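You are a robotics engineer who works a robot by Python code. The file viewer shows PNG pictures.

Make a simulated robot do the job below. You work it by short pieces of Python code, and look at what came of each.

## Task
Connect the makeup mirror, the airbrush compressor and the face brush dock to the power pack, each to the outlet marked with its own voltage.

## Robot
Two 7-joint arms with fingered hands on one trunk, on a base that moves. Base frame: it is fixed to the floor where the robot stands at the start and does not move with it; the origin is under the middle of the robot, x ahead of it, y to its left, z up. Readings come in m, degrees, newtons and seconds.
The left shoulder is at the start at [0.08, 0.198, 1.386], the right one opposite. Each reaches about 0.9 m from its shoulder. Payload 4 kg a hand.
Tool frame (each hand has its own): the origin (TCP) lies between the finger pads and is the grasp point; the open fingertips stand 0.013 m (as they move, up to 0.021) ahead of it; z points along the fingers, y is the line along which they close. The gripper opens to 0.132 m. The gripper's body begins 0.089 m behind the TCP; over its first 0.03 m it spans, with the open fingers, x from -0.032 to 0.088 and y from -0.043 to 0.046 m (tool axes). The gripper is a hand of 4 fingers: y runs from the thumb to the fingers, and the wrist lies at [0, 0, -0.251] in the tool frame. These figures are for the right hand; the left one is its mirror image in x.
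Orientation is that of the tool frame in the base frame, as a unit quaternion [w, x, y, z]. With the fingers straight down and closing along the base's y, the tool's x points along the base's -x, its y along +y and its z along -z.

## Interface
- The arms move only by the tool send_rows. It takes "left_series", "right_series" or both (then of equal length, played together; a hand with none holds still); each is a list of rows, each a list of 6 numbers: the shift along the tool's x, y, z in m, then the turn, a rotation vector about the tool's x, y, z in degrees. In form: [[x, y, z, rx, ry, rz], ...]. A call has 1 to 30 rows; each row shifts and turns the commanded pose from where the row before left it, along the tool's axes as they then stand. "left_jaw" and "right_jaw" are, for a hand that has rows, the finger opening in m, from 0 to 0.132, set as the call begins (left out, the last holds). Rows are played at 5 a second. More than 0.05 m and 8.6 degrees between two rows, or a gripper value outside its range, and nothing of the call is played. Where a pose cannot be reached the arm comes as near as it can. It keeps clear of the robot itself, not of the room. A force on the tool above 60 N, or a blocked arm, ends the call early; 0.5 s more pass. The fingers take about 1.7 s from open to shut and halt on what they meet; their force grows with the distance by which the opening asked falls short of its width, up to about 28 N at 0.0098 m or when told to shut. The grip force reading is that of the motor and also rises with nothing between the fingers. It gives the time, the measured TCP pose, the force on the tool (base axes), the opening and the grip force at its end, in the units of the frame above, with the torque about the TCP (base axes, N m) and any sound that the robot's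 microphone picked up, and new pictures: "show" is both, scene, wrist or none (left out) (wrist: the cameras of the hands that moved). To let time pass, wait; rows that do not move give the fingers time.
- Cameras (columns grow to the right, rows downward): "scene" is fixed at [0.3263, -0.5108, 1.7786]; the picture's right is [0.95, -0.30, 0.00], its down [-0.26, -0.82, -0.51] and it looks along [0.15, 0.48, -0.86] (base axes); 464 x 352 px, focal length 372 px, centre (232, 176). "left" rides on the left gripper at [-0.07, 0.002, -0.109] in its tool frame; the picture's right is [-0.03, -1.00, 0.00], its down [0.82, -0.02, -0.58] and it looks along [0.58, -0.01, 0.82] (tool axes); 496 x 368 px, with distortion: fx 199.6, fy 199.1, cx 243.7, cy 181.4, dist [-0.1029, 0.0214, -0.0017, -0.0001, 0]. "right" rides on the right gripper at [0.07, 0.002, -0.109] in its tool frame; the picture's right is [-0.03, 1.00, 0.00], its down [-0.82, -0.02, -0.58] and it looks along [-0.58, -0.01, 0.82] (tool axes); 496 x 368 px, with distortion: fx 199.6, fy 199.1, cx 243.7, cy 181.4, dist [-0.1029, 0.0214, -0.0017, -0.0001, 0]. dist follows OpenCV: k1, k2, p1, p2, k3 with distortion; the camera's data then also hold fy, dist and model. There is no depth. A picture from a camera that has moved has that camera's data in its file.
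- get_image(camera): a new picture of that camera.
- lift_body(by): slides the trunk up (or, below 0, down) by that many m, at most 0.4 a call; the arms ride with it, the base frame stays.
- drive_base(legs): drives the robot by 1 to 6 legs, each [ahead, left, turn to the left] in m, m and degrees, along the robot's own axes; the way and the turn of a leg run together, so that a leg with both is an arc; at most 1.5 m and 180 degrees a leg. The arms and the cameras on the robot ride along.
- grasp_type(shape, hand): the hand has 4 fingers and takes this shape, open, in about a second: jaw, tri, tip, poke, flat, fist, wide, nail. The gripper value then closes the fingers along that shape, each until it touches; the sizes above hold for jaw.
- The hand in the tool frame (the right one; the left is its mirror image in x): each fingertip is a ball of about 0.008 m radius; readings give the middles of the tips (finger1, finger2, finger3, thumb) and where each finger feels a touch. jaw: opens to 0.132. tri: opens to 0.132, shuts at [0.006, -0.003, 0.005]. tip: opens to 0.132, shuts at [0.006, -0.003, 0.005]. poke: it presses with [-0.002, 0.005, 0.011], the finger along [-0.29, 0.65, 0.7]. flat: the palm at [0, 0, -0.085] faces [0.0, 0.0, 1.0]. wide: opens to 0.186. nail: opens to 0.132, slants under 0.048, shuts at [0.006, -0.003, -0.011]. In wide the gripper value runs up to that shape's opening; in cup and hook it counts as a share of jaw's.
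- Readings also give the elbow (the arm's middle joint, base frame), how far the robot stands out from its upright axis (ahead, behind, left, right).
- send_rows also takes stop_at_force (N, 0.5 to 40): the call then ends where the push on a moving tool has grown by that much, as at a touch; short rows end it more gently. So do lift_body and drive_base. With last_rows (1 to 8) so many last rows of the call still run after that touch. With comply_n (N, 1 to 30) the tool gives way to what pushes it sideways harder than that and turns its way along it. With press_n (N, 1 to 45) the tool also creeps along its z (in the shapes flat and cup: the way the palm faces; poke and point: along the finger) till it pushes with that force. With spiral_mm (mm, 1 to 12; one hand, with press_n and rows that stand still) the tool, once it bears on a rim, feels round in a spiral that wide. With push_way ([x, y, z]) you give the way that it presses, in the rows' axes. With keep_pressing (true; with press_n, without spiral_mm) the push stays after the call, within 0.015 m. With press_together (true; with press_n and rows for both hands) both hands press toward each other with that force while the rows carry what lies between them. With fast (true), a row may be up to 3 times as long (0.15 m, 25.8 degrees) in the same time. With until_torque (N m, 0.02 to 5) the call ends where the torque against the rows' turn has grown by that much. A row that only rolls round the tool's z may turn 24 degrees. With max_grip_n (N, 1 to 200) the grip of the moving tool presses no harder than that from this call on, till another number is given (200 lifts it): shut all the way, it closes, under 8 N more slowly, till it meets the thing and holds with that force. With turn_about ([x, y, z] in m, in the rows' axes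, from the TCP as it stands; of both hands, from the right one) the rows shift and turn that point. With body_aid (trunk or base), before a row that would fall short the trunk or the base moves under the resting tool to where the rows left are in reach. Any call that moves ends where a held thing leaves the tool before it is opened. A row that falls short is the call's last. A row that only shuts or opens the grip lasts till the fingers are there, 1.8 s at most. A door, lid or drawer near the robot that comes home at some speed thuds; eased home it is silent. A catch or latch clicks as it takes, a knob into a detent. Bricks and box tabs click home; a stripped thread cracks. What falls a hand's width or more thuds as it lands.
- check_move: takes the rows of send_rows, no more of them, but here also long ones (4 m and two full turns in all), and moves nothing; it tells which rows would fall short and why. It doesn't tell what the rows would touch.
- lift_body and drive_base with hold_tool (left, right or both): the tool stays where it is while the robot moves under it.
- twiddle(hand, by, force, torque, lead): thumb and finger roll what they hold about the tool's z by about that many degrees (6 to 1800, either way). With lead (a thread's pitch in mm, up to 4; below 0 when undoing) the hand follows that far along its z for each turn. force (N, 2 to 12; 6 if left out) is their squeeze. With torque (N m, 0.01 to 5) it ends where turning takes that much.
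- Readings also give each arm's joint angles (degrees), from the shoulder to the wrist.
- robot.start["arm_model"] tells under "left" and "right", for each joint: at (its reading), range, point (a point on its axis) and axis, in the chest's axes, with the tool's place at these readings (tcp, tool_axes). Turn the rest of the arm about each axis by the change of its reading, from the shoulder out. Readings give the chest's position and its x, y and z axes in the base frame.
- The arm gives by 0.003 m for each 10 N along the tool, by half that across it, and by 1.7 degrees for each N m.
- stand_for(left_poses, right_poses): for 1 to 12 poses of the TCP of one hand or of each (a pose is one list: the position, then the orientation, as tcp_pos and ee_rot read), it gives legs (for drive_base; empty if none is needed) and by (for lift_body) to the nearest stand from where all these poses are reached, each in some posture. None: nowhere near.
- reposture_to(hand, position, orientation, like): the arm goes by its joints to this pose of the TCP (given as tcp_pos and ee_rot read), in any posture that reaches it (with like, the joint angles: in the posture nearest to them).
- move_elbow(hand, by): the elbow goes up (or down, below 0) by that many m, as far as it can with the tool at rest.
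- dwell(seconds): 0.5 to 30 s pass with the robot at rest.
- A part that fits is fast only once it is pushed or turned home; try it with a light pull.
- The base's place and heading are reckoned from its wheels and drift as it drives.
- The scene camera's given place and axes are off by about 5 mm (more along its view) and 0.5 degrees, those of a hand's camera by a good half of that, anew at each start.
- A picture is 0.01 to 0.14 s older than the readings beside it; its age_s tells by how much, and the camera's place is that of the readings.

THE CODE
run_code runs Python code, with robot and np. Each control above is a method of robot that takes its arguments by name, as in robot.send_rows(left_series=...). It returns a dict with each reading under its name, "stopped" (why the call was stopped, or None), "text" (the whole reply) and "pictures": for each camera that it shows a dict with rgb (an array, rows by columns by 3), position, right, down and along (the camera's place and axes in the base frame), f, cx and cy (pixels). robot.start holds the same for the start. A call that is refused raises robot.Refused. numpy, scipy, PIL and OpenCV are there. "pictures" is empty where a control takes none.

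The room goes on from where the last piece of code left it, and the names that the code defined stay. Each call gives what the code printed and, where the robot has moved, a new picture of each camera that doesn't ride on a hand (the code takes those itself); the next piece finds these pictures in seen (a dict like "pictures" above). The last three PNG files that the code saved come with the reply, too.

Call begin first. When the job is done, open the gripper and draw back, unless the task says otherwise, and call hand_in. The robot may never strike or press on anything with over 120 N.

Request:
begin()

```text
The code runs in /workdir/runs/start0.
clock: 0.0
left_tcp_pos: [0.2244, 0.4503, 1.0375]
left_ee_rot: [0.0, 0.001, 1.0, 0.0]
left_wrist_force: [0.0, 0.3, -0.3]
left_moment: [-0.01, -0.02, 0.0]
left_opening: 0.1318
left_grip_force: 0.0
left_shape: jaw
left_fingertips: [[-0.0183, 0.0743, 0.0056], [0.0183, 0.0736, 0.0049], [0.0177, -0.0741, 0.0051], [-0.0185, -0.0741, 0.0049]]
left_joint angles: [60.3, -51.9, 92.4, 77.5, 105.8, 163.9, 135.6]
left_elbow: [0.0805, 0.1999, 1.1785]
right_tcp_pos: [0.3479, -0.171, 1.0382]
right_ee_rot: [0.001, 0.0, 1.0, 0.0]
right_wrist_force: [-1.0, -0.9, 0.7]
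right_moment: [-0.02, 0.0, 0.03]
right_opening: 0.132
right_grip_force: 0.1
right_shape: jaw
right_fingertips: [[0.0189, 0.0738, 0.0044], [-0.0181, 0.0741, 0.0048], [-0.0176, -0.0735, 0.0052], [0.0184, -0.0746, 0.0051]]
right_joint angles: [-5.7, -58.0, 92.6, 83.2, 106.6, 163.1, 22.3]
right_elbow: [0.0649, -0.1959, 1.1794]
trunk travel left (down, up): [-0.795, 0.045]
robot x, y, heading: [0.0017, -0.004, 0.1]
stands out: [0.407, 0.275, 0.534, 0.275]
chest position: [0.0005, 0.0003, 1.3858]
chest axes: [[1.0, 0.0, -0.0006], [0.0, 1.0, -0.0004], [0.0006, 0.0004, 1.0]]
at 0 s; pictures: scene
```

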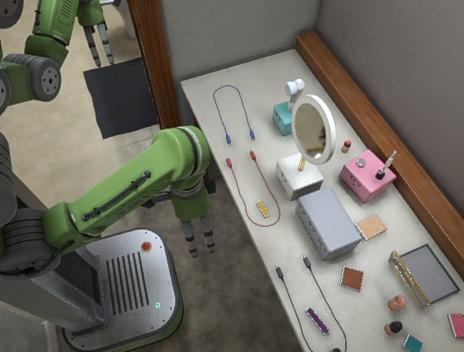

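```python
import numpy as np, cv2
from PIL import Image
print(robot.start.keys())
print(robot.start['arm_model'])
p=robot.start['pictures']['scene']
print({k:v for k,v in p.items() if k!='rgb'})
Image.fromarray(p['rgb']).resize((464*3,352*3),Image.LANCZOS).save('s.png')
for c in ['left','right']:
    r=robot.get_image(camera=c)
    q=r['pictures'][c]
    print({k:v for k,v in q.items() if k!='rgb'})
    Image.fromarray(q['rgb']).resize((992,736),Image.LANCZOS).save(c+'.png')
```

```text
dict_keys(['stopped', 'text', 'clock', 'left_tcp_pos', 'left_ee_rot', 'left_wrist_force', 'left_moment', 'left_opening', 'left_grip_force', 'left_shape', 'left_fingertips', 'left_joint angles', 'left_elbow', 'right_tcp_pos', 'right_ee_rot', 'right_wrist_force', 'right_moment', 'right_opening', 'right_grip_force', 'right_shape', 'right_fingertips', 'right_joint angles', 'right_elbow', 'trunk travel left (down, up)', 'robot x, y, heading', 'stands out', 'chest position', 'chest axes', 'pictures', 'arm_model'])
{'left': {'at': [60.25, -51.87, 92.44, 77.47, 105.82, 163.86, 135.57], 'range': [[-107.0, 107.0], [-66.0, 124.0], [-26.0, 95.0], [2.0, 147.0], [-164.0, 164.0], [-164.0, 164.0], [-172.0, 172.0]], 'point': [[0.0791, 0.197, 0.1003], [0.0791, 0.197, 0.0003], [0.0137, 0.0824, -0.1035], [0.0815, 0.201, -0.2076], [0.1327, 0.2905, -0.1934], [0.2235, 0.4495, -0.0957], [0.2235, 0.4495, -0.1657]], 'axis': [[-0.0006, -0.0004, 1.0], [0.8682, -0.4962, 0.0004], [0.8682, -0.4962, 0.0004], [0.8682, -0.4962, 0.0004], [-0.4376, -0.7661, -0.4707], [-0.6187, -0.6064, 0.4996], [-0.0006, -0.0004, 1.0]], 'slides': [False, False, False, False, False, False, False], 'tcp': [0.2236, 0.4496, -0.3471], 'tool_axes': [[-1.0, 0.0, -0.0006], [0.0, 1.0, 0.0004], [0.0006, 0.0004, -1.0]]}, 'right': {'at': [-5.7, -57.96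, 92.6, 83.23, 106.57, 163.08, 22.27], 'range': [[-107.0, 107.0], [-66.0, 124.0], [-26.0, 95.0], [2.0, 147.0], [-164.0, 164.0], [-164.0, 164.0], [-172.0, 172.0]], 'point': [[0.0791, -0.1981, 0.1002], [0.0791, -0.198, 0.0001], [-0.0624, -0.2121, -0.0891], [0.0621, -0.1997, -0.2067], [0.1647, -0.1894, -0.1928], [0.3472, -0.1713, -0.0957], [0.3473, -0.1712, -0.1657]], 'axis': [[0.0006, 0.0004, -1.0], [0.0992, -0.9951, -0.0003], [0.0992, -0.9951, -0.0003], [0.0992, -0.9951, -0.0003], [0.8794, 0.0876, 0.4681], [0.8019, 0.3283, -0.4993], [0.0009, 0.0005, -1.0]], 'slides': [False, False, False, False, False, False, False], 'tcp': [0.3474, -0.1711, -0.3471], 'tool_axes': [[-1.0, 0.0001, -0.0009], [0.0001, 1.0, 0.0005], [0.0009, 0.0005, -1.0]]}}
{'position': array([ 0.3263, -0.5108,  1.7786]), 'right': array([ 0.9547, -0.2975,  0.    ]), 'down': array([-0.2565, -0.8232, -0.5065]), 'along': array([ 0.1507,  0.4835, -0.8623]), 'f': 371.7, 'cx': 232.0, 'cy': 176.0, 'age_s': 0.03}
{'position': array([0.2942, 0.4509, 1.1464]), 'right': array([ 2.490e-02, -9.997e-01,  4.000e-04]), 'down': array([-0.8161, -0.0201,  0.5775]), 'along': array([-0.5773, -0.0148, -0.8164]), 'f': 199.6, 'cx': 243.7, 'cy': 181.4, 'fy': 199.1, 'dist': array([-1.029e-01,  2.140e-02, -1.700e-03, -1.000e-04,  0.000e+00]), 'model': 'radial', 'age_s': 0.051}
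{'position': array([ 0.2787, -0.1679,  1.1462]), 'right': array([ 2.530e-02,  9.997e-01, -8.000e-04]), 'down': array([ 0.8167, -0.0202,  0.5766]), 'along': array([ 0.5764, -0.0153, -0.817 ]), 'f': 199.6, 'cx': 243.7, 'cy': 181.4, 'fy': 199.1, 'dist': array([-1.029e-01,  2.140e-02, -1.700e-03, -1.000e-04,  0.000e+00]), 'model': 'radial', 'age_s': 0.052}
at 0 s; pictures: s.png, left.png, right.png
```

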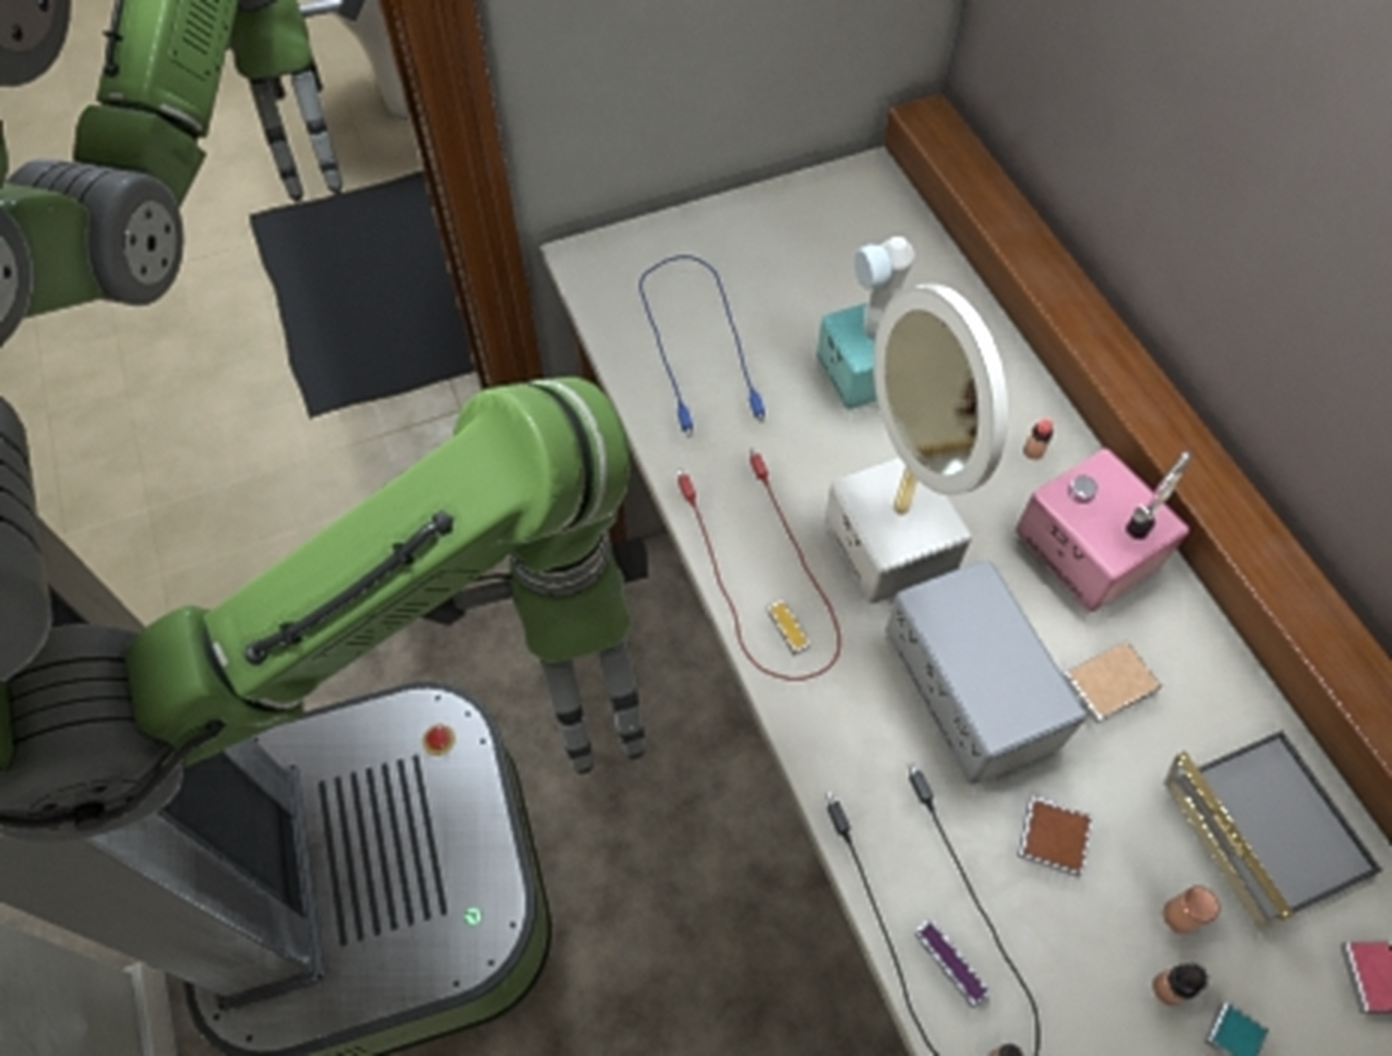

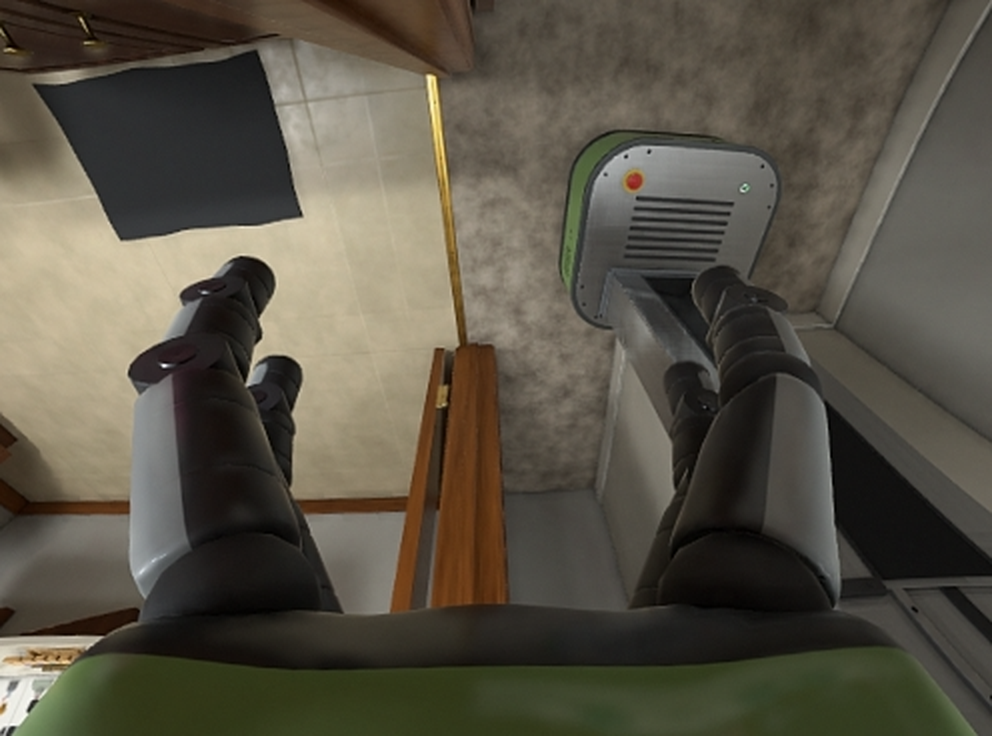

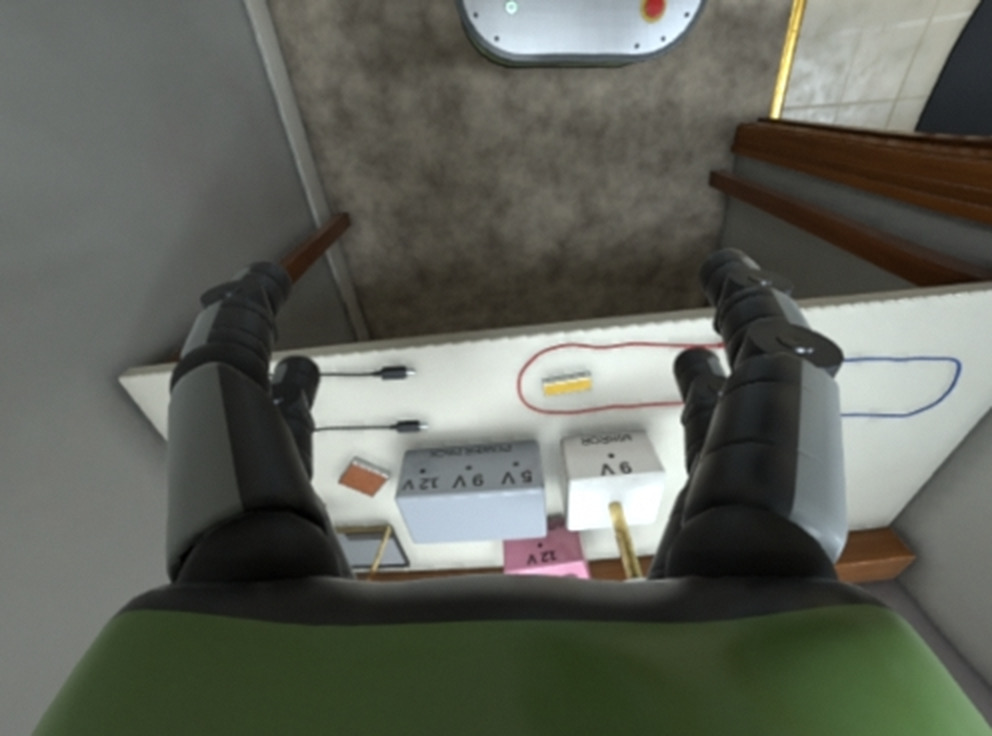

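```python
from scipy.spatial.transform import Rotation as Rot
np.set_printoptions(precision=4,suppress=True)
def Kd(p):
    K=np.array([[p['f'],0,p['cx']],[0,p.get('fy',p['f']),p['cy']],[0,0,1.]])
    d=np.array(p.get('dist',np.zeros(5)),float)
    return K,d
def Rc(p):
    M=np.array([p['right'],p['down'],p['along']],float).T
    U,S,Vt=np.linalg.svd(M); return U@Vt
def ray(p,u,v):
    K,d=Kd(p)
    n=cv2.undistortPointsIter(np.array([[[u,v]]],float),K,d,None,None,(cv2.TERM_CRITERIA_COUNT|cv2.TERM_CRITERIA_EPS,100,1e-10))[0,0]
    r=Rc(p)@np.array([n[0],n[1],1.]); return np.array(p['position'],float),r/np.linalg.norm(r)
def proj(p,P):
    K,d=Kd(p)
    P=np.atleast_2d(P).astype(float)
    c=(P-p['position'])@Rc(p)
    uv,_=cv2.projectPoints(c,np.zeros(3),np.zeros(3),K,d)
    return uv[:,0,:]
def tri(obs):
    A=np.zeros((3,3));b=np.zeros(3)
    for p,u,v in obs:
        o,r=ray(p,u,v);M=np.eye(3)-np.outer(r,r);A+=M;b+=M@o
    X=np.linalg.solve(A,b)
    return X,[np.round(proj(p,X)[0]-[u,v],1) for p,u,v in obs]
def onz(p,u,v,z):
    o,r=ray(p,u,v);return o+r*(z-o[2])/r[2]
S0=robot.start['pictures']['scene']
R0=robot.get_image(camera='right')['pictures']['right']
def s3(u,v): return (S0,(u+.5)/3-.5,(v+.5)/3-.5)
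def r2(u,v): return (R0,(u+.5)/2-.5,(v+.5)/2-.5)
print(tri([s3(837,815),r2(396,373)]))
print(tri([s3(921,787),r2(409,427)]))
print(tri([s3(788,626),r2(567,384)]))
print(tri([s3(1055,835),r2(363,477)]))
print(tri([s3(985,562),r2(546,538)]))
print(tri([s3(1085,715),r2(413,541)]))
print(tri([s3(897,598),r2(543,487)]))
print(tri([s3(988,756),r2(397,497)]))
```

```text
(array([ 0.5308, -0.2765,  0.7997]), [array([ 0.5, -1.1]), array([-1.1, -1.1])])
(array([ 0.6119, -0.2745,  0.7996]), [array([ 0.4, -1.4]), array([-1.2, -1. ])])
(array([ 0.5495, -0.0907,  0.8027]), [array([ 0. , -0.9]), array([-1.1, -0.6])])
(array([ 0.7059, -0.3505,  0.8005]), [array([ 0.3, -0.9]), array([-0.7, -0.6])])
(array([ 0.7276, -0.1133,  0.8791]), [array([-0.3, -1.8]), array([-1.9, -1. ])])
(array([ 0.7491, -0.2769,  0.8707]), [array([ 0.1, -0.5]), array([-0.4, -0.3])])
(array([ 0.639 , -0.1207,  0.8701]), [array([-0.1, -1.6]), array([-1.8, -0.9])])
(array([ 0.6559, -0.2835,  0.869 ]), [array([ 0.3, -1.2]), array([-1.1, -0.9])])
at 0 s; pictures: none, as the robot has not moved
```

```python
def ortho(p,z,xr,yr,res=0.001,grid=0.05,name=None,interp=cv2.INTER_CUBIC):
    # image up = +x, left = +y
    xs=np.arange(xr[1],xr[0],-res);ys=np.arange(yr[1],yr[0],-res)
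    X,Y=np.meshgrid(xs,ys,indexing='ij')
    P=np.stack([X.ravel(),Y.ravel(),np.full(X.size,z)],1)
    c=(P-p['position'])@Rc(p)
    K,d=Kd(p)
    x=c[:,0]/c[:,2];y=c[:,1]/c[:,2];r2=x*x+y*y
    k=1+d[0]*r2+d[1]*r2*r2+d[4]*r2**3
    xd=x*k+2*d[2]*x*y+d[3]*(r2+2*x*x);yd=y*k+d[2]*(r2+2*y*y)+2*d[3]*x*y
    u=K[0,0]*xd+K[0,2];v=K[1,1]*yd+K[1,2]
    u[c[:,2]<=0]=-10
    im=cv2.remap(np.ascontiguousarray(p['rgb']),u.reshape(X.shape).astype(np.float32),v.reshape(X.shape).astype(np.float32),interp)
    if grid:
        ov=im.copy()
        for gx in np.arange(np.ceil(xr[0]/grid)*grid,xr[1],grid):
            r=int(round((xr[1]-gx)/res));cv2.line(ov,(0,r),(im.shape[1],r),(255,255,0),1)
        for gy in np.arange(np.ceil(yr[0]/grid)*grid,yr[1],grid):
            c_=int(round((yr[1]-gy)/res));cv2.line(ov,(c_,0),(c_,im.shape[0]),(255,255,0),1)
        im=cv2.addWeighted(im,0.75,ov,0.25,0)
        for gx in np.arange(np.ceil(xr[0]/grid)*grid,xr[1],grid):
            r=int(round((xr[1]-gx)/res));cv2.putText(im,'%.3f'%gx,(2,r-2),0,0.4,(255,0,0),1)
        for gy in np.arange(np.ceil(yr[0]/grid)*grid,yr[1],grid):
            c_=int(round((yr[1]-gy)/res));cv2.putText(im,'%.3f'%gy,(c_+2,12),0,0.4,(255,0,0),1)
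    if name: Image.fromarray(im).save(name)
    return im
ortho(S0,0.797,(0.4,1.1),(-0.7,0.6),0.001,name='o.png');
```

```text
at 0 s; pictures: o.png
```

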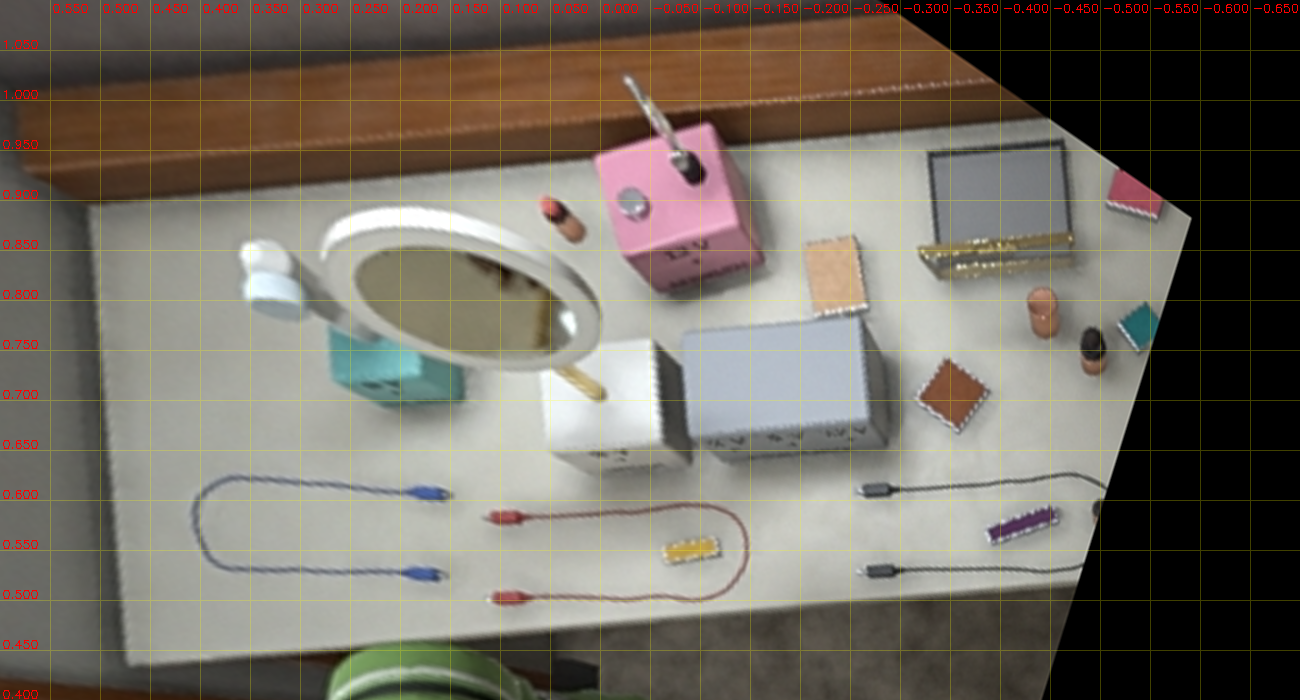

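```python
ST={'r':robot.start}
def upd(r):
    ST['r']=r; return r
def q2R(q): return Rot.from_quat([q[1],q[2],q[3],q[0]]).as_matrix()
def R2q(R):
    q=Rot.from_matrix(R).as_quat(); return [float(q[3]),float(q[0]),float(q[1]),float(q[2])]
def pose(h,r=None):
    r=r or ST['r']; return np.array(r[h+'_tcp_pos'],float),q2R(r[h+'_ee_rot'])
RD=np.array([[-1,0,0],[0,1,0],[0,0,-1.]])
def Rz(a): return Rot.from_euler('z',a,degrees=True).as_matrix()
def Ry(a): return Rot.from_euler('y',a,degrees=True).as_matrix()
def Rx(a): return Rot.from_euler('x',a,degrees=True).as_matrix()
def ori(yaw,tilt=0,roll=0):
    # yaw: heading of the tool's -x; tilt>0: fingers point forward (hand leans back)
    return Rz(yaw)@Rx(roll)@Ry(-tilt)@RD
def mkrows(p0,R0_,wps,step=0.03,astep=6):
    rows=[];p,R=p0.copy(),R0_.copy()
    for p1,R1 in wps:
        p1=np.array(p1,float); R1=R if R1 is None else R1
        rv=Rot.from_matrix(R.T@R1).as_rotvec()
        n=max(1,int(np.ceil(max(np.linalg.norm(p1-p)/step,np.degrees(np.linalg.norm(rv))/astep)-1e-9)))
        dp=(p1-p)/n;dR=Rot.from_rotvec(rv/n).as_matrix()
        for i in range(n):
            rows.append([float(x) for x in np.r_[R.T@dp,np.degrees(rv/n)]]);R=R@dR
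        p=p1
    return rows
def brief(h,r=None):
    r=r or ST['r'];p,R=pose(h,r)
    print(h,'pos',p,'z',R[:,2].round(3),'y',R[:,1].round(3),'F',r[h+'_wrist_force'],'open',r[h+'_opening'],'grip',r[h+'_grip_force'],'stop',r['stopped'],'t',r['clock'])
def move(h,wps,step=0.03,astep=6,jaw=None,quiet=False,**kw):
    p,R=pose(h);rows=mkrows(p,R,wps,step,astep)
    for i in range(0,len(rows),30):
        a={h+'_series':rows[i:i+30]}
        if jaw is not None:a[h+'_jaw']=jaw
        r=upd(robot.send_rows(**a,**kw))
        if r['stopped']:break
    if not quiet: brief(h)
    return r
def go(h,p,R=None,**kw): return move(h,[(p,R)],**kw)
def chk(h,wps):
    p,R=pose(h);rows=mkrows(p,R,wps,0.2,30)
    r=robot.check_move(**{h+'_series':rows});print(r['text']);return r
PICS={}
def snap(c,name=None,scale=2,rot=True,key=None):
    r=robot.get_image(camera=c);q=r['pictures'][c]
    if key:PICS[key]=q
    if name:
        im=Image.fromarray(q['rgb']);im=im.resize((im.width*scale,im.height*scale),Image.LANCZOS)
        im.save(name)
    return q
def crop(p,u0,v0,u1,v1,s,name=None,marks=(),tick=10):
    im=Image.fromarray(p['rgb']).crop((u0,v0,u1,v1)).resize(((u1-u0)*s,(v1-v0)*s),Image.BICUBIC)
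    a=np.array(im)
    for u in range((u0//tick+1)*tick,u1,tick):
        x=int((u-u0+.5)*s);cv2.line(a,(x,0),(x,6),(255,0,0),1);cv2.putText(a,str(u),(x-12,18),0,0.38,(255,0,0),1)
    for v in range((v0//tick+1)*tick,v1,tick):
        y=int((v-v0+.5)*s);cv2.line(a,(0,y),(6,y),(255,0,0),1);cv2.putText(a,str(v),(8,y+4),0,0.38,(255,0,0),1)
    for m in marks:
        cv2.drawMarker(a,(int((m[0]-u0+.5)*s),int((m[1]-v0+.5)*s)),(0,255,0),cv2.MARKER_CROSS,9,1)
    if name:Image.fromarray(a).save(name)
    return a
ims=[]
for sh in ['tri','tip','nail']:
    r=upd(robot.grasp_type(shape=sh,hand='right'));print(sh,r['right_fingertips'],r['right_opening'])
    r=upd(robot.send_rows(right_series=[[0]*6]*8,right_jaw=0.012));print(sh,r['right_fingertips'],r['right_opening'],r['right_grip_force'])
    q=snap('right');s=snap('scene')
    ims.append(np.hstack([q['rgb'],cv2.resize(s['rgb'][180:272,150:274],(496,368),interpolation=cv2.INTER_CUBIC)]))
Image.fromarray(np.vstack(ims)).save('sh.png')
print(r['text'])
```

```text
tri [[0.0189, 0.0738, 0.0044], [-0.0181, 0.0741, 0.0048], [-0.0176, -0.0735, 0.0052], [0.0184, -0.0746, 0.0051]] 0.132
tri [[0.0174, 0.0123, 0.0053], [-0.0179, 0.0138, 0.0051], [-0.018, -0.0142, 0.0058], [0.0178, -0.0144, 0.0047]] 0.0117 0.1
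tip [[0.0181, 0.0734, 0.0056], [-0.0175, 0.0728, 0.0054], [-0.0182, -0.0729, 0.0048], [0.0183, -0.0737, 0.0055]] 0.1268
tip [[0.0183, 0.0132, 0.0062], [-0.0174, 0.0145, 0.0061], [-0.018, -0.0138, 0.0054], [0.0177, -0.0134, 0.0049]] 0.0114 0.0
nail [[0.0175, 0.0736, 0.0065], [-0.018, 0.0736, 0.0049], [-0.0176, -0.0737, 0.0043], [0.0177, -0.0732, 0.0057]] 0.1242
nail [[0.0179, 0.0141, -0.0109], [-0.0178, 0.0139, -0.0114], [-0.0173, -0.0135, -0.0103], [0.0177, -0.0143, -0.0117]] 0.0107 0.0
clock: 14.4
left_tcp_pos: [0.2244, 0.4503, 1.0375]
left_ee_rot: [0.0, 0.001, 1.0, 0.0]
left_wrist_force: [0.2, 0.7, -0.1]
left_mean force: [-0.03, 0.01, 0.06]
left_moment: [-0.02, 0.0, -0.04]
left_opening: 0.1318
left_grip_force: 0.1
left_shape: jaw
left_fingertips: [[-0.0183, 0.0743, 0.0056], [0.0183, 0.0736, 0.0049], [0.0177, -0.0741, 0.0051], [-0.0185, -0.0741, 0.0049]]
left_joint angles: [60.3, -51.9, 92.4, 77.5, 105.8, 163.9, 135.6]
left_elbow: [0.0805, 0.1999, 1.1785]
right_tcp_pos: [0.3479, -0.171, 1.0382]
right_ee_rot: [0.001, 0.0, 1.0, 0.0]
right_wrist_force: [-0.2, 0.2, -1.2]
right_mean force: [0.0, 0.04, 0.02]
right_moment: [0.0, 0.02, -0.01]
right_opening: 0.0107
right_grip_force: 0.0
right_shape: nail
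right_fingertips: [[0.0179, 0.0141, -0.0109], [-0.0178, 0.0139, -0.0114], [-0.0173, -0.0135, -0.0103], [0.0177, -0.0143, -0.0117]]
right_joint angles: [-5.7, -58.0, 92.6, 83.2, 106.6, 163.1, 22.3]
right_elbow: [0.0649, -0.1959, 1.1794]
right joints allow a turn about the tool's z of: [150.0, -200.0]
trunk travel left (down, up): [-0.795, 0.045]
robot x, y, heading: [0.0017, -0.004, 0.1]
stands out: [0.407, 0.275, 0.534, 0.275]
chest position: [0.0005, 0.0003, 1.3858]
chest axes: [[1.0, 0.0, -0.0006], [0.0, 1.0, -0.0004], [0.0006, 0.0004, 1.0]]
at 14 s; pictures: scene, sh.png
```

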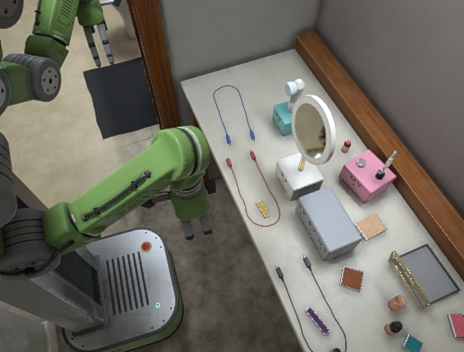

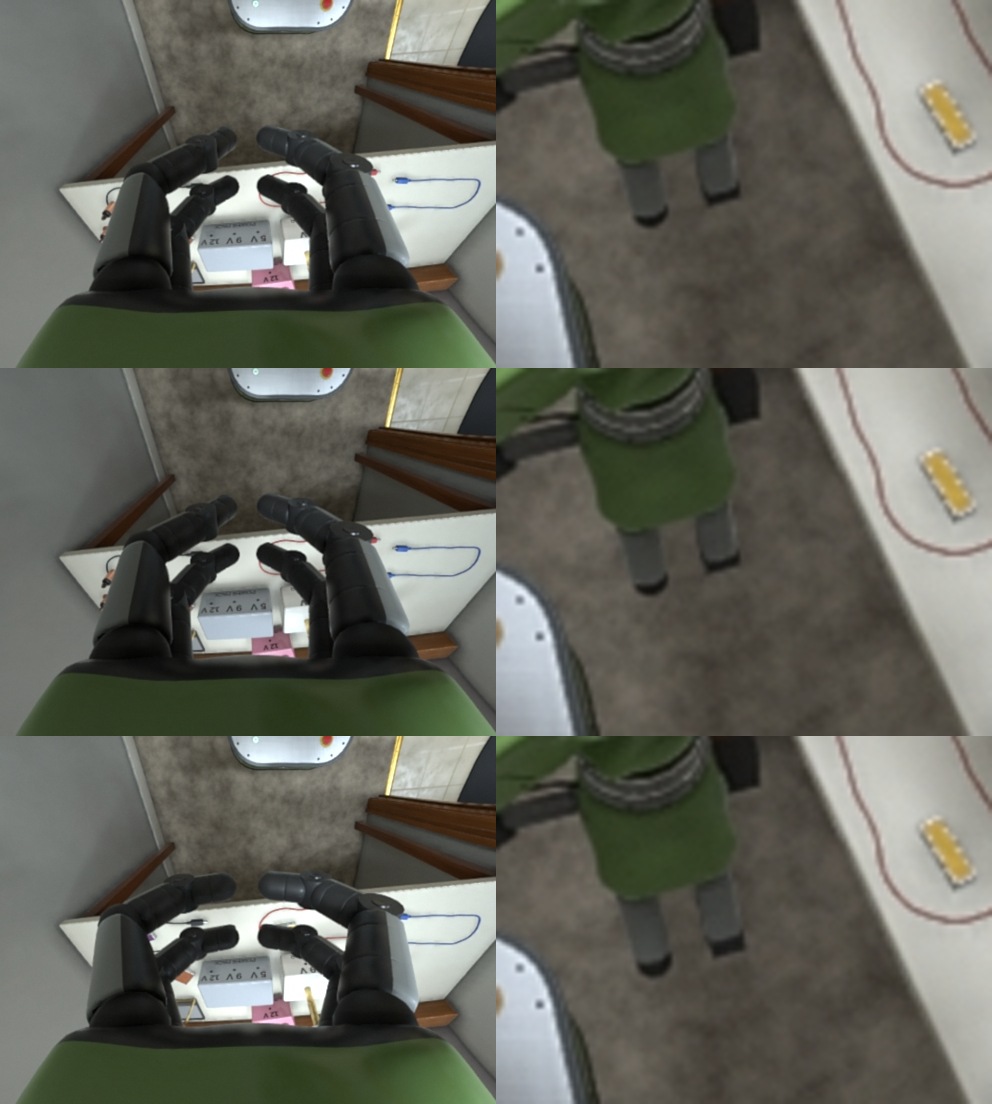

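```python
r=upd(robot.grasp_type(shape='jaw',hand='right'))
chk('right',[((0.52,-0.24,0.95),RD),((0.55,-0.24,0.86),RD)])
```

```text
every row is in reach
right fingertips at the last pose, as now bent (base frame): [[0.532, -0.167, 0.854], [0.568, -0.168, 0.855], [0.568, -0.312, 0.855], [0.532, -0.314, 0.855]]
at 15 s; pictures: scene
```

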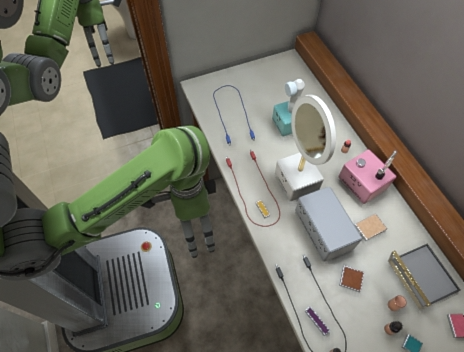

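```python
r=move('right',[((0.52,-0.24,0.95),RD)])
a=snap('right',key='a1')
r=move('right',[((0.55,-0.25,0.84),RD)],step=0.02)
b=snap('right','w.png',key='a2')
crop(b,140,110,360,300,5,'c.png');
print(r['right_joint angles'],r['chest position'])
```

```text
right pos [ 0.5176 -0.2396  0.95  ] z [ 0.  0. -1.] y [0. 1. 0.] F [0.4, -0.3, -0.8] open 0.1306 grip 0.1 stop None t 18.0
right pos [ 0.552  -0.25    0.8406] z [-0.004  0.    -1.   ] y [0. 1. 0.] F [-0.4, -0.6, 0.0] open 0.1306 grip 0.1 stop None t 19.6
[6.3, 9.1, 34.6, 47.1, 144.1, 110.7, 47.8] [0.0028, -0.0007, 1.3873]
at 20 s; pictures: scene, w.png, c.png
```

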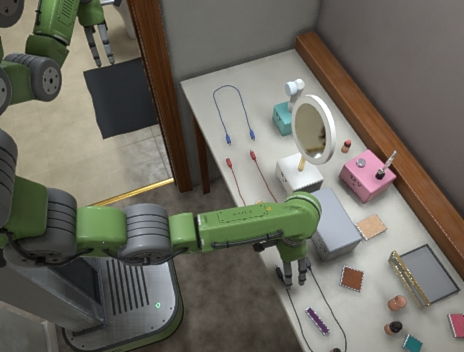

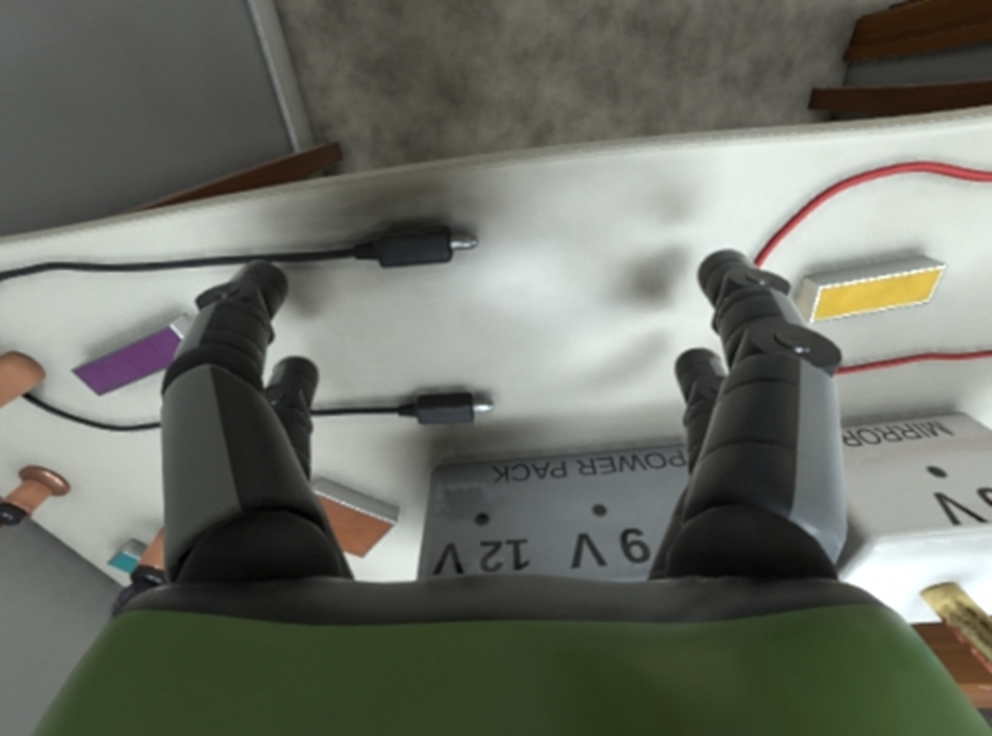

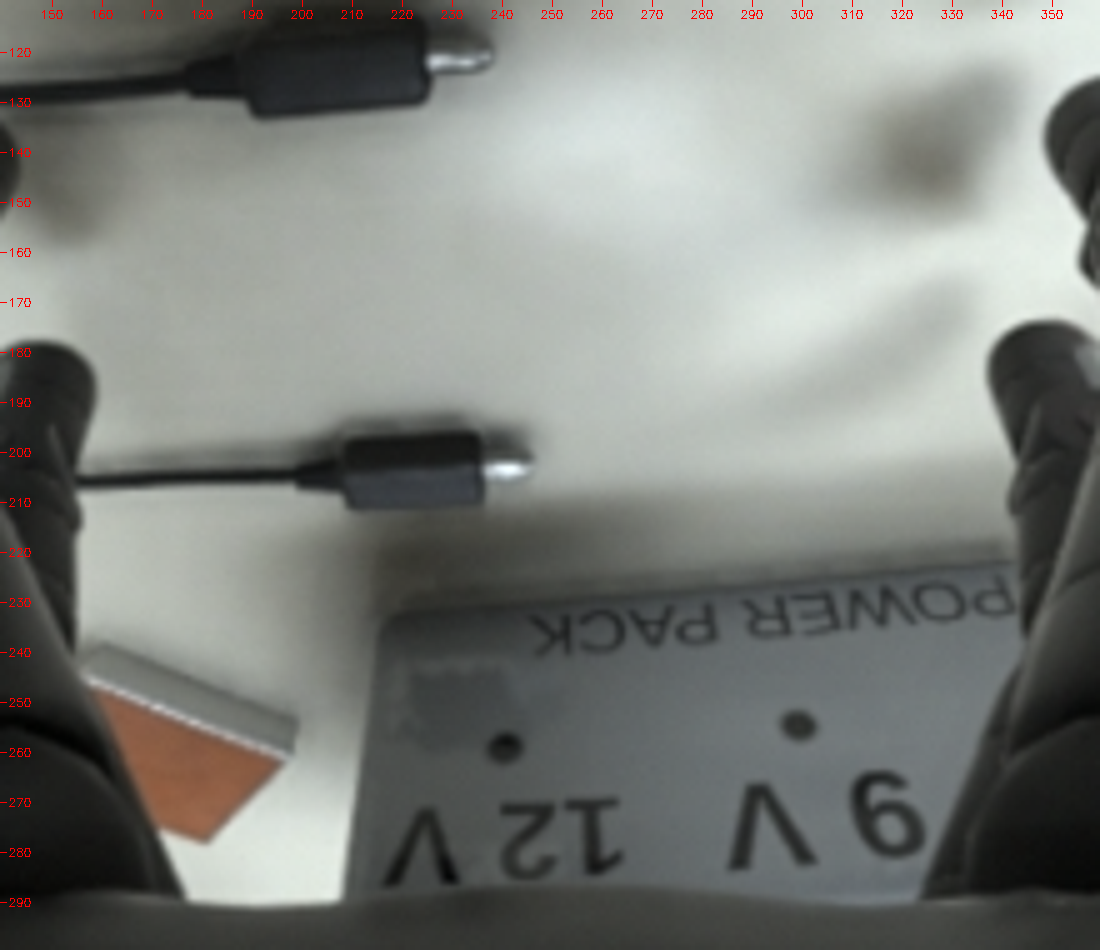

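```python
print('table corner R',onz(*r2(119,377),0.795))
for uv in [(245,0),(300,170),(365,335)]: print('wall R floor',onz(*r2(*uv),0.0))
for uv in [(760,122),(738,127),(735,150),(712,175)]: print('frame floor',onz(*r2(*uv),0.0))
L0=snap('left',key='L0')
for uv in [(430,73),(470,70),(445,347),(495,347)]: print('frame floor L',onz(L0,uv[0]/2,uv[1]/2,0.0))
a=PICS['a1']
Image.fromarray(a['rgb']).resize((992,736),Image.LANCZOS).save('w.png')
print('stem base',tri([s3(903,508),r2(615,506)]))
print(robot.get_image(camera='right')['text'])
r=upd(robot.dwell(seconds=0.5));brief('right')
```

```text
table corner R [ 0.5368 -0.6205  0.795 ]
wall R floor [ 0.0592 -0.7178  0.    ]
wall R floor [ 0.4336 -0.6819  0.    ]
wall R floor [ 0.9601 -0.6016  0.    ]
frame floor [0.336  0.5388 0.    ]
frame floor [0.3496 0.4818 0.    ]
frame floor [0.4054 0.4894 0.    ]
frame floor [0.4704 0.4413 0.    ]
frame floor L [0.3347 0.5903 0.    ]
frame floor L [0.3425 0.4941 0.    ]
frame floor L [-0.4541  0.5769  0.    ]
frame floor L [-0.4497  0.4057  0.    ]
stem base (array([ 0.6809, -0.0332,  0.8695]), [array([-0.3, -1.3]), array([-1.6, -0.6])])
taken
right pos [ 0.5523 -0.2496  0.8407] z [-0.002  0.    -1.   ] y [0. 1. 0.] F [-0.7, 0.8, -0.3] open 0.1306 grip 0.1 stop None t 20.1
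at 20 s; pictures: scene, w.png
```

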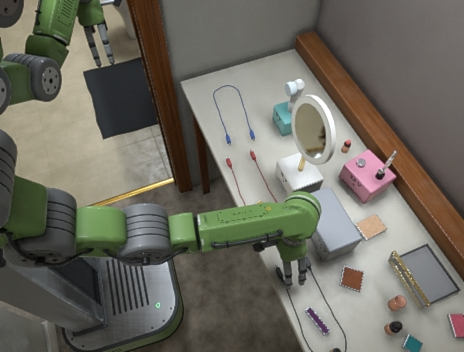

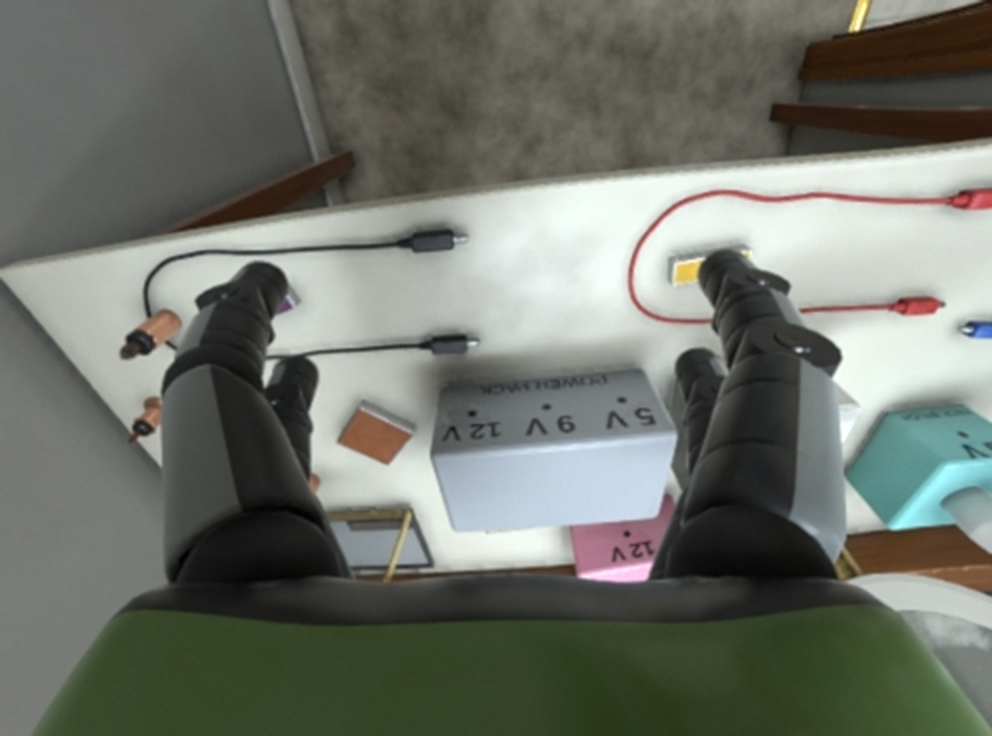

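```python
CMD={'right':(np.array([0.5524,-0.2504,0.84]),RD.copy()),'left':pose('left')}
def move(h,wps,step=0.03,astep=6,jaw=None,quiet=False,hold=0,**kw):
    p,R=CMD[h];rows=mkrows(p,R,wps,step,astep)+[[0.]*6]*hold
    for i in range(0,len(rows),30):
        a={h+'_series':rows[i:i+30]}
        if jaw is not None:a[h+'_jaw']=jaw
        r=upd(robot.send_rows(**a,**kw))
        if r['stopped']:break
    Rl=R
    for w in wps:
        if w[1] is not None: Rl=w[1]
    pm,Rm=pose(h)
    if r['stopped'] or 'press_n' in kw or 'comply_n' in kw: CMD[h]=(pm,Rm)
    else:
        CMD[h]=(np.array(wps[-1][0],float),Rl)
        e=np.linalg.norm(pm-CMD[h][0]);ea=np.degrees(Rot.from_matrix(Rm.T@Rl).magnitude())
        if e>0.004 or ea>1.5: print('!! off by',pm-CMD[h][0],ea);print(r['text'][:600])
    if not quiet: brief(h)
    return r
def chk(h,wps):
    p,R=CMD[h];rows=mkrows(p,R,wps,0.1,20)
    r=robot.check_move(**{h+'_series':rows});print(r['text']);return r
go('right',(0.45,-0.25,1.0))
wp=[((0.23,0.36,1.04),ori(-40)),((0.27,0.26,1.04),ori(-100)),((0.35,0.18,1.04),ori(-180))]
chk('left',wp)
```

```text
right pos [ 0.4513 -0.2492  0.9988] z [ 0.002  0.    -1.   ] y [0. 1. 0.] F [0.1, -0.3, -1.1] open 0.1306 grip 0.1 stop None t 21.9
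left hand would fall short: row 1, 2, 3, 4, 5, 6, 7, 8, 9 (row 1: the arm would meet the robot's body; short by 0.019 m and 9.0 degrees; another posture of the arm reaches the last pose; with body_aid the robot looks for a place from which the rows are in reach)
left fingertips at the last pose, as now bent (base frame): [[0.332, 0.107, 1.035], [0.368, 0.107, 1.035], [0.367, 0.255, 1.035], [0.331, 0.255, 1.035]]
at 22 s; pictures: scene
```

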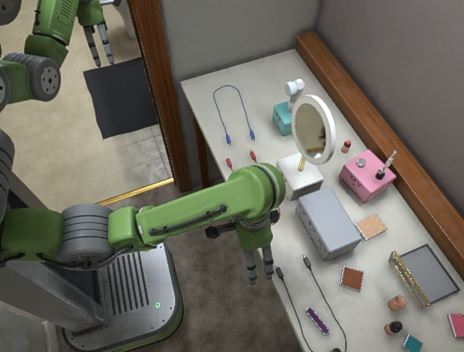

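```python
def arc(a,rad,z): return (0.08+rad*np.cos(np.radians(a)),0.198+rad*np.sin(np.radians(a)),z)
wp=[(arc(60,0.28,0.95),ori(-30)),(arc(60,0.25,0.92),ori(-60)),(arc(40,0.25,0.92),ori(-100)),(arc(20,0.25,0.92),ori(-140)),(arc(0,0.25,0.92),ori(-180)),(arc(0,0.29,1.03),ori(-180))]
chk('left',wp);
```

```text
left hand would fall short: row 5 (row 5: the arm would meet the robot's body; short by 0.021 m and 10.0 degrees; another posture of the arm reaches the last pose; with body_aid the robot looks for a place from which the rows are in reach)
left fingertips at the last pose, as now bent (base frame): [[0.352, 0.125, 1.025], [0.388, 0.125, 1.025], [0.387, 0.273, 1.025], [0.351, 0.273, 1.025]]
at 22 s; pictures: scene
```

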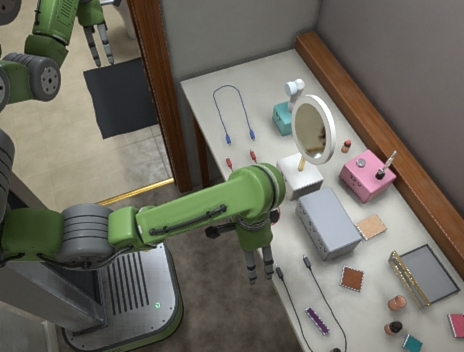

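```python
for rad,z in [(0.27,0.92),(0.28,0.95),(0.265,0.88)]:
    wp=[(arc(60,0.28,0.97),ori(-30)),(arc(58,rad,z),ori(-60)),(arc(40,rad,z),ori(-100)),(arc(20,rad+0.01,z),ori(-140)),(arc(0,rad+0.01,z),ori(-180)),(arc(0,0.29,1.03),ori(-180))]
    chk('left',wp);
```

```text
left hand would fall short: row 5 (row 5: the arm would meet the robot's body; short by 0.013 m and 6.0 degrees; another posture of the arm reaches the last pose; with body_aid the robot looks for a place from which the rows are in reach)
left fingertips at the last pose, as now bent (base frame): [[0.352, 0.125, 1.025], [0.388, 0.125, 1.025], [0.387, 0.273, 1.025], [0.351, 0.273, 1.025]]
left hand would fall short: row 5 (row 5: the arm would meet the robot's body; short by 0.02 m and 10.0 degrees; another posture of the arm reaches the last pose; with body_aid the robot looks for a place from which the rows are in reach)
left fingertips at the last pose, as now bent (base frame): [[0.352, 0.125, 1.025], [0.388, 0.125, 1.025], [0.387, 0.273, 1.025], [0.351, 0.273, 1.025]]
left hand would fall short: row 5 (row 5: the arm would meet the robot's body; short by 0.007 m and 3.0 degrees; another posture of the arm reaches the last pose; with body_aid the robot looks for a place from which the rows are in reach)
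left fingertips at the last pose, as now bent (base frame): [[0.352, 0.125, 1.025], [0.388, 0.125, 1.025], [0.387, 0.273, 1.025], [0.351, 0.273, 1.025]]
at 22 s; pictures: scene
```

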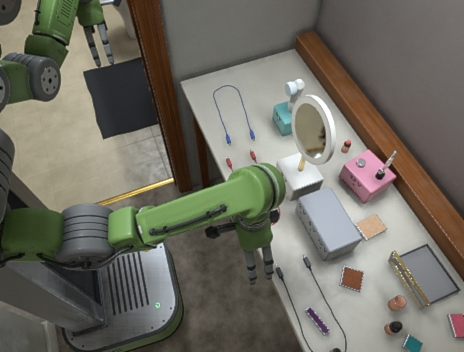

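```python
rad,z=0.265,0.84
wp=[(arc(60,0.28,0.97),ori(-30)),(arc(60,rad,z),ori(-60)),(arc(40,rad,z),ori(-100)),(arc(20,rad+0.01,z),ori(-140)),(arc(0,rad+0.01,z),ori(-180)),(arc(0,0.29,1.03),ori(-180))]
r=chk('left',wp);
if 'every row' in r['text']:
    r=move('left',wp,jaw=0.05,step=0.03,astep=7)
    print(r['left_joint angles'],r['stands out'])
```

```text
left hand would fall short: row 6 (row 6: the arm would meet the robot's body; short by 0.03 m and 13.0 degrees; another posture of the arm reaches the last pose; with body_aid the robot looks for a place from which the rows are in reach)
left fingertips at the last pose, as now bent (base frame): [[0.352, 0.125, 1.025], [0.388, 0.125, 1.025], [0.387, 0.273, 1.025], [0.351, 0.273, 1.025]]
at 22 s; pictures: scene
```

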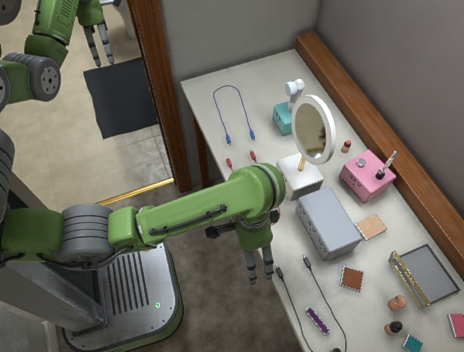

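```python
rad,z=0.268,0.88
r=move('left',[(arc(60,0.28,0.97),ori(-30)),(arc(58,rad,z),ori(-60))],jaw=0.04)
print(r['left_joint angles'],r['left_elbow'])
r=move('left',[(arc(40,rad,z),ori(-100))],step=0.015,astep=5,stop_at_force=10)
print(r['left_joint angles'],r['left_elbow'])
```

```text
left pos [0.2207 0.4267 0.881 ] z [-0.001  0.003 -1.   ] y [0.866 0.5   0.001] F [0.8, -0.7, -0.7] open 0.0396 grip 0.1 stop None t 24.7
[58.6, -42.5, 55.9, 86.9, 136.3, 124.6, 107.8] [0.0589, 0.1649, 1.1126]
left pos [0.2604 0.3933 0.8807] z [ 0.001  0.004 -1.   ] y [0.995 0.105 0.002] F [0.2, 1.0, 0.5] open 0.0395 grip 0.0 stop stopped in row 6 (left hand): the arm was blocked (arm near the robot's body); the commanded pose is now the measured one t 27.5
[47.6, -43.1, 55.8, 88.6, 135.4, 126.1, 93.7] [0.0494, 0.1676, 1.1069]
at 28 s; pictures: scene
```

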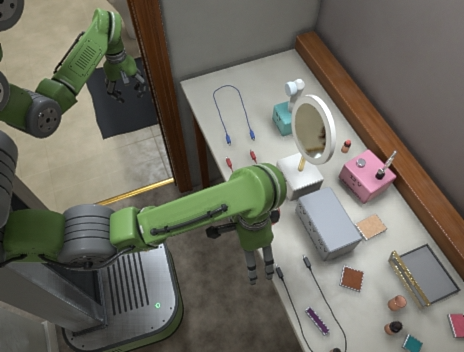

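```python
r=upd(robot.move_elbow(hand='left',by=-0.04));print(r['text'][:200]);print(r['left_joint angles'],r['left_elbow']);brief('left')
CMD['left']=pose('left')
wp=[(arc(40,rad,z),ori(-100)),(arc(20,rad+0.02,z),ori(-140)),(arc(0,rad+0.02,z),ori(-180)),(arc(0,0.29,1.03),ori(-180))]
chk('left',wp);
```

```text
clock: 28.6
left_tcp_pos: [0.26, 0.3929, 0.8802]
left_ee_rot: [-0.001, 0.669, 0.743, 0.002]
left_wrist_force: [0.3, 0.0, -0.5]
left_moment: [0.04, 0.01, 0.01]
left_opening: 0.0395
left_grip_force: 0.1
[47.6, -39.9, 51.2, 95.5, 129.3, 135.4, 87.6] [0.0531, 0.169, 1.0777]
left pos [0.26   0.3929 0.8802] z [ 0.001  0.004 -1.   ] y [0.995 0.105 0.002] F [0.3, 0.0, -0.5] open 0.0395 grip 0.1 stop None t 28.6
left hand would fall short: row 7 (row 7: joint 3, 6 at its end (1 is at the shoulder); short by 0.007 m and 0.0 degrees; the last pose is in reach with the trunk moved by 0.05 m; with body_aid the robot looks for a place from which the rows are in reach)
left fingertips at the last pose, as now bent (base frame): [[0.351, 0.17, 1.025], [0.387, 0.17, 1.025], [0.387, 0.226, 1.025], [0.351, 0.226, 1.025]]
at 29 s; pictures: scene
```

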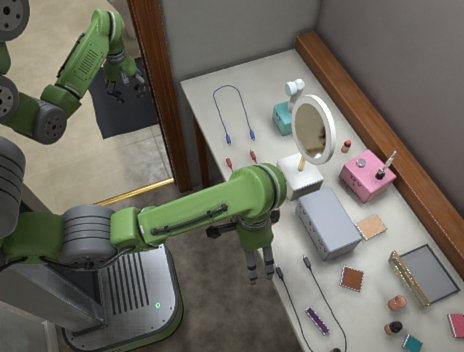

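```python
wp=[(arc(40,rad+0.005,z),ori(-100)),(arc(20,rad+0.02,z),ori(-140)),(arc(0,rad+0.03,z),ori(-180)),((0.45,0.17,0.96),ori(-180))]
r=move('left',wp,step=0.025,astep=6)
print(r['left_joint angles'],r['left_elbow'],r['stands out'])
r=go('left',CMD['left'][0],jaw=0.132,hold=6)
q=snap('left','w.png',key='L1')
```

```text
left pos [0.4507 0.1686 0.9592] z [-0.002  0.006 -1.   ] y [ 0.004 -1.    -0.006] F [-0.3, -0.2, 0.4] open 0.0395 grip 0.1 stop None t 33.5
[-4.4, -25.2, 70.7, 67.5, 118.8, 148.9, 33.6] [0.1513, 0.1926, 1.1258] [0.51, 0.275, 0.275, 0.333]
left pos [0.4484 0.1703 0.959 ] z [-0.     0.006 -1.   ] y [ 0.004 -1.    -0.006] F [0.8, -0.4, 0.4] open 0.1299 grip 0.1 stop None t 36.2
at 36 s; pictures: scene, w.png
```

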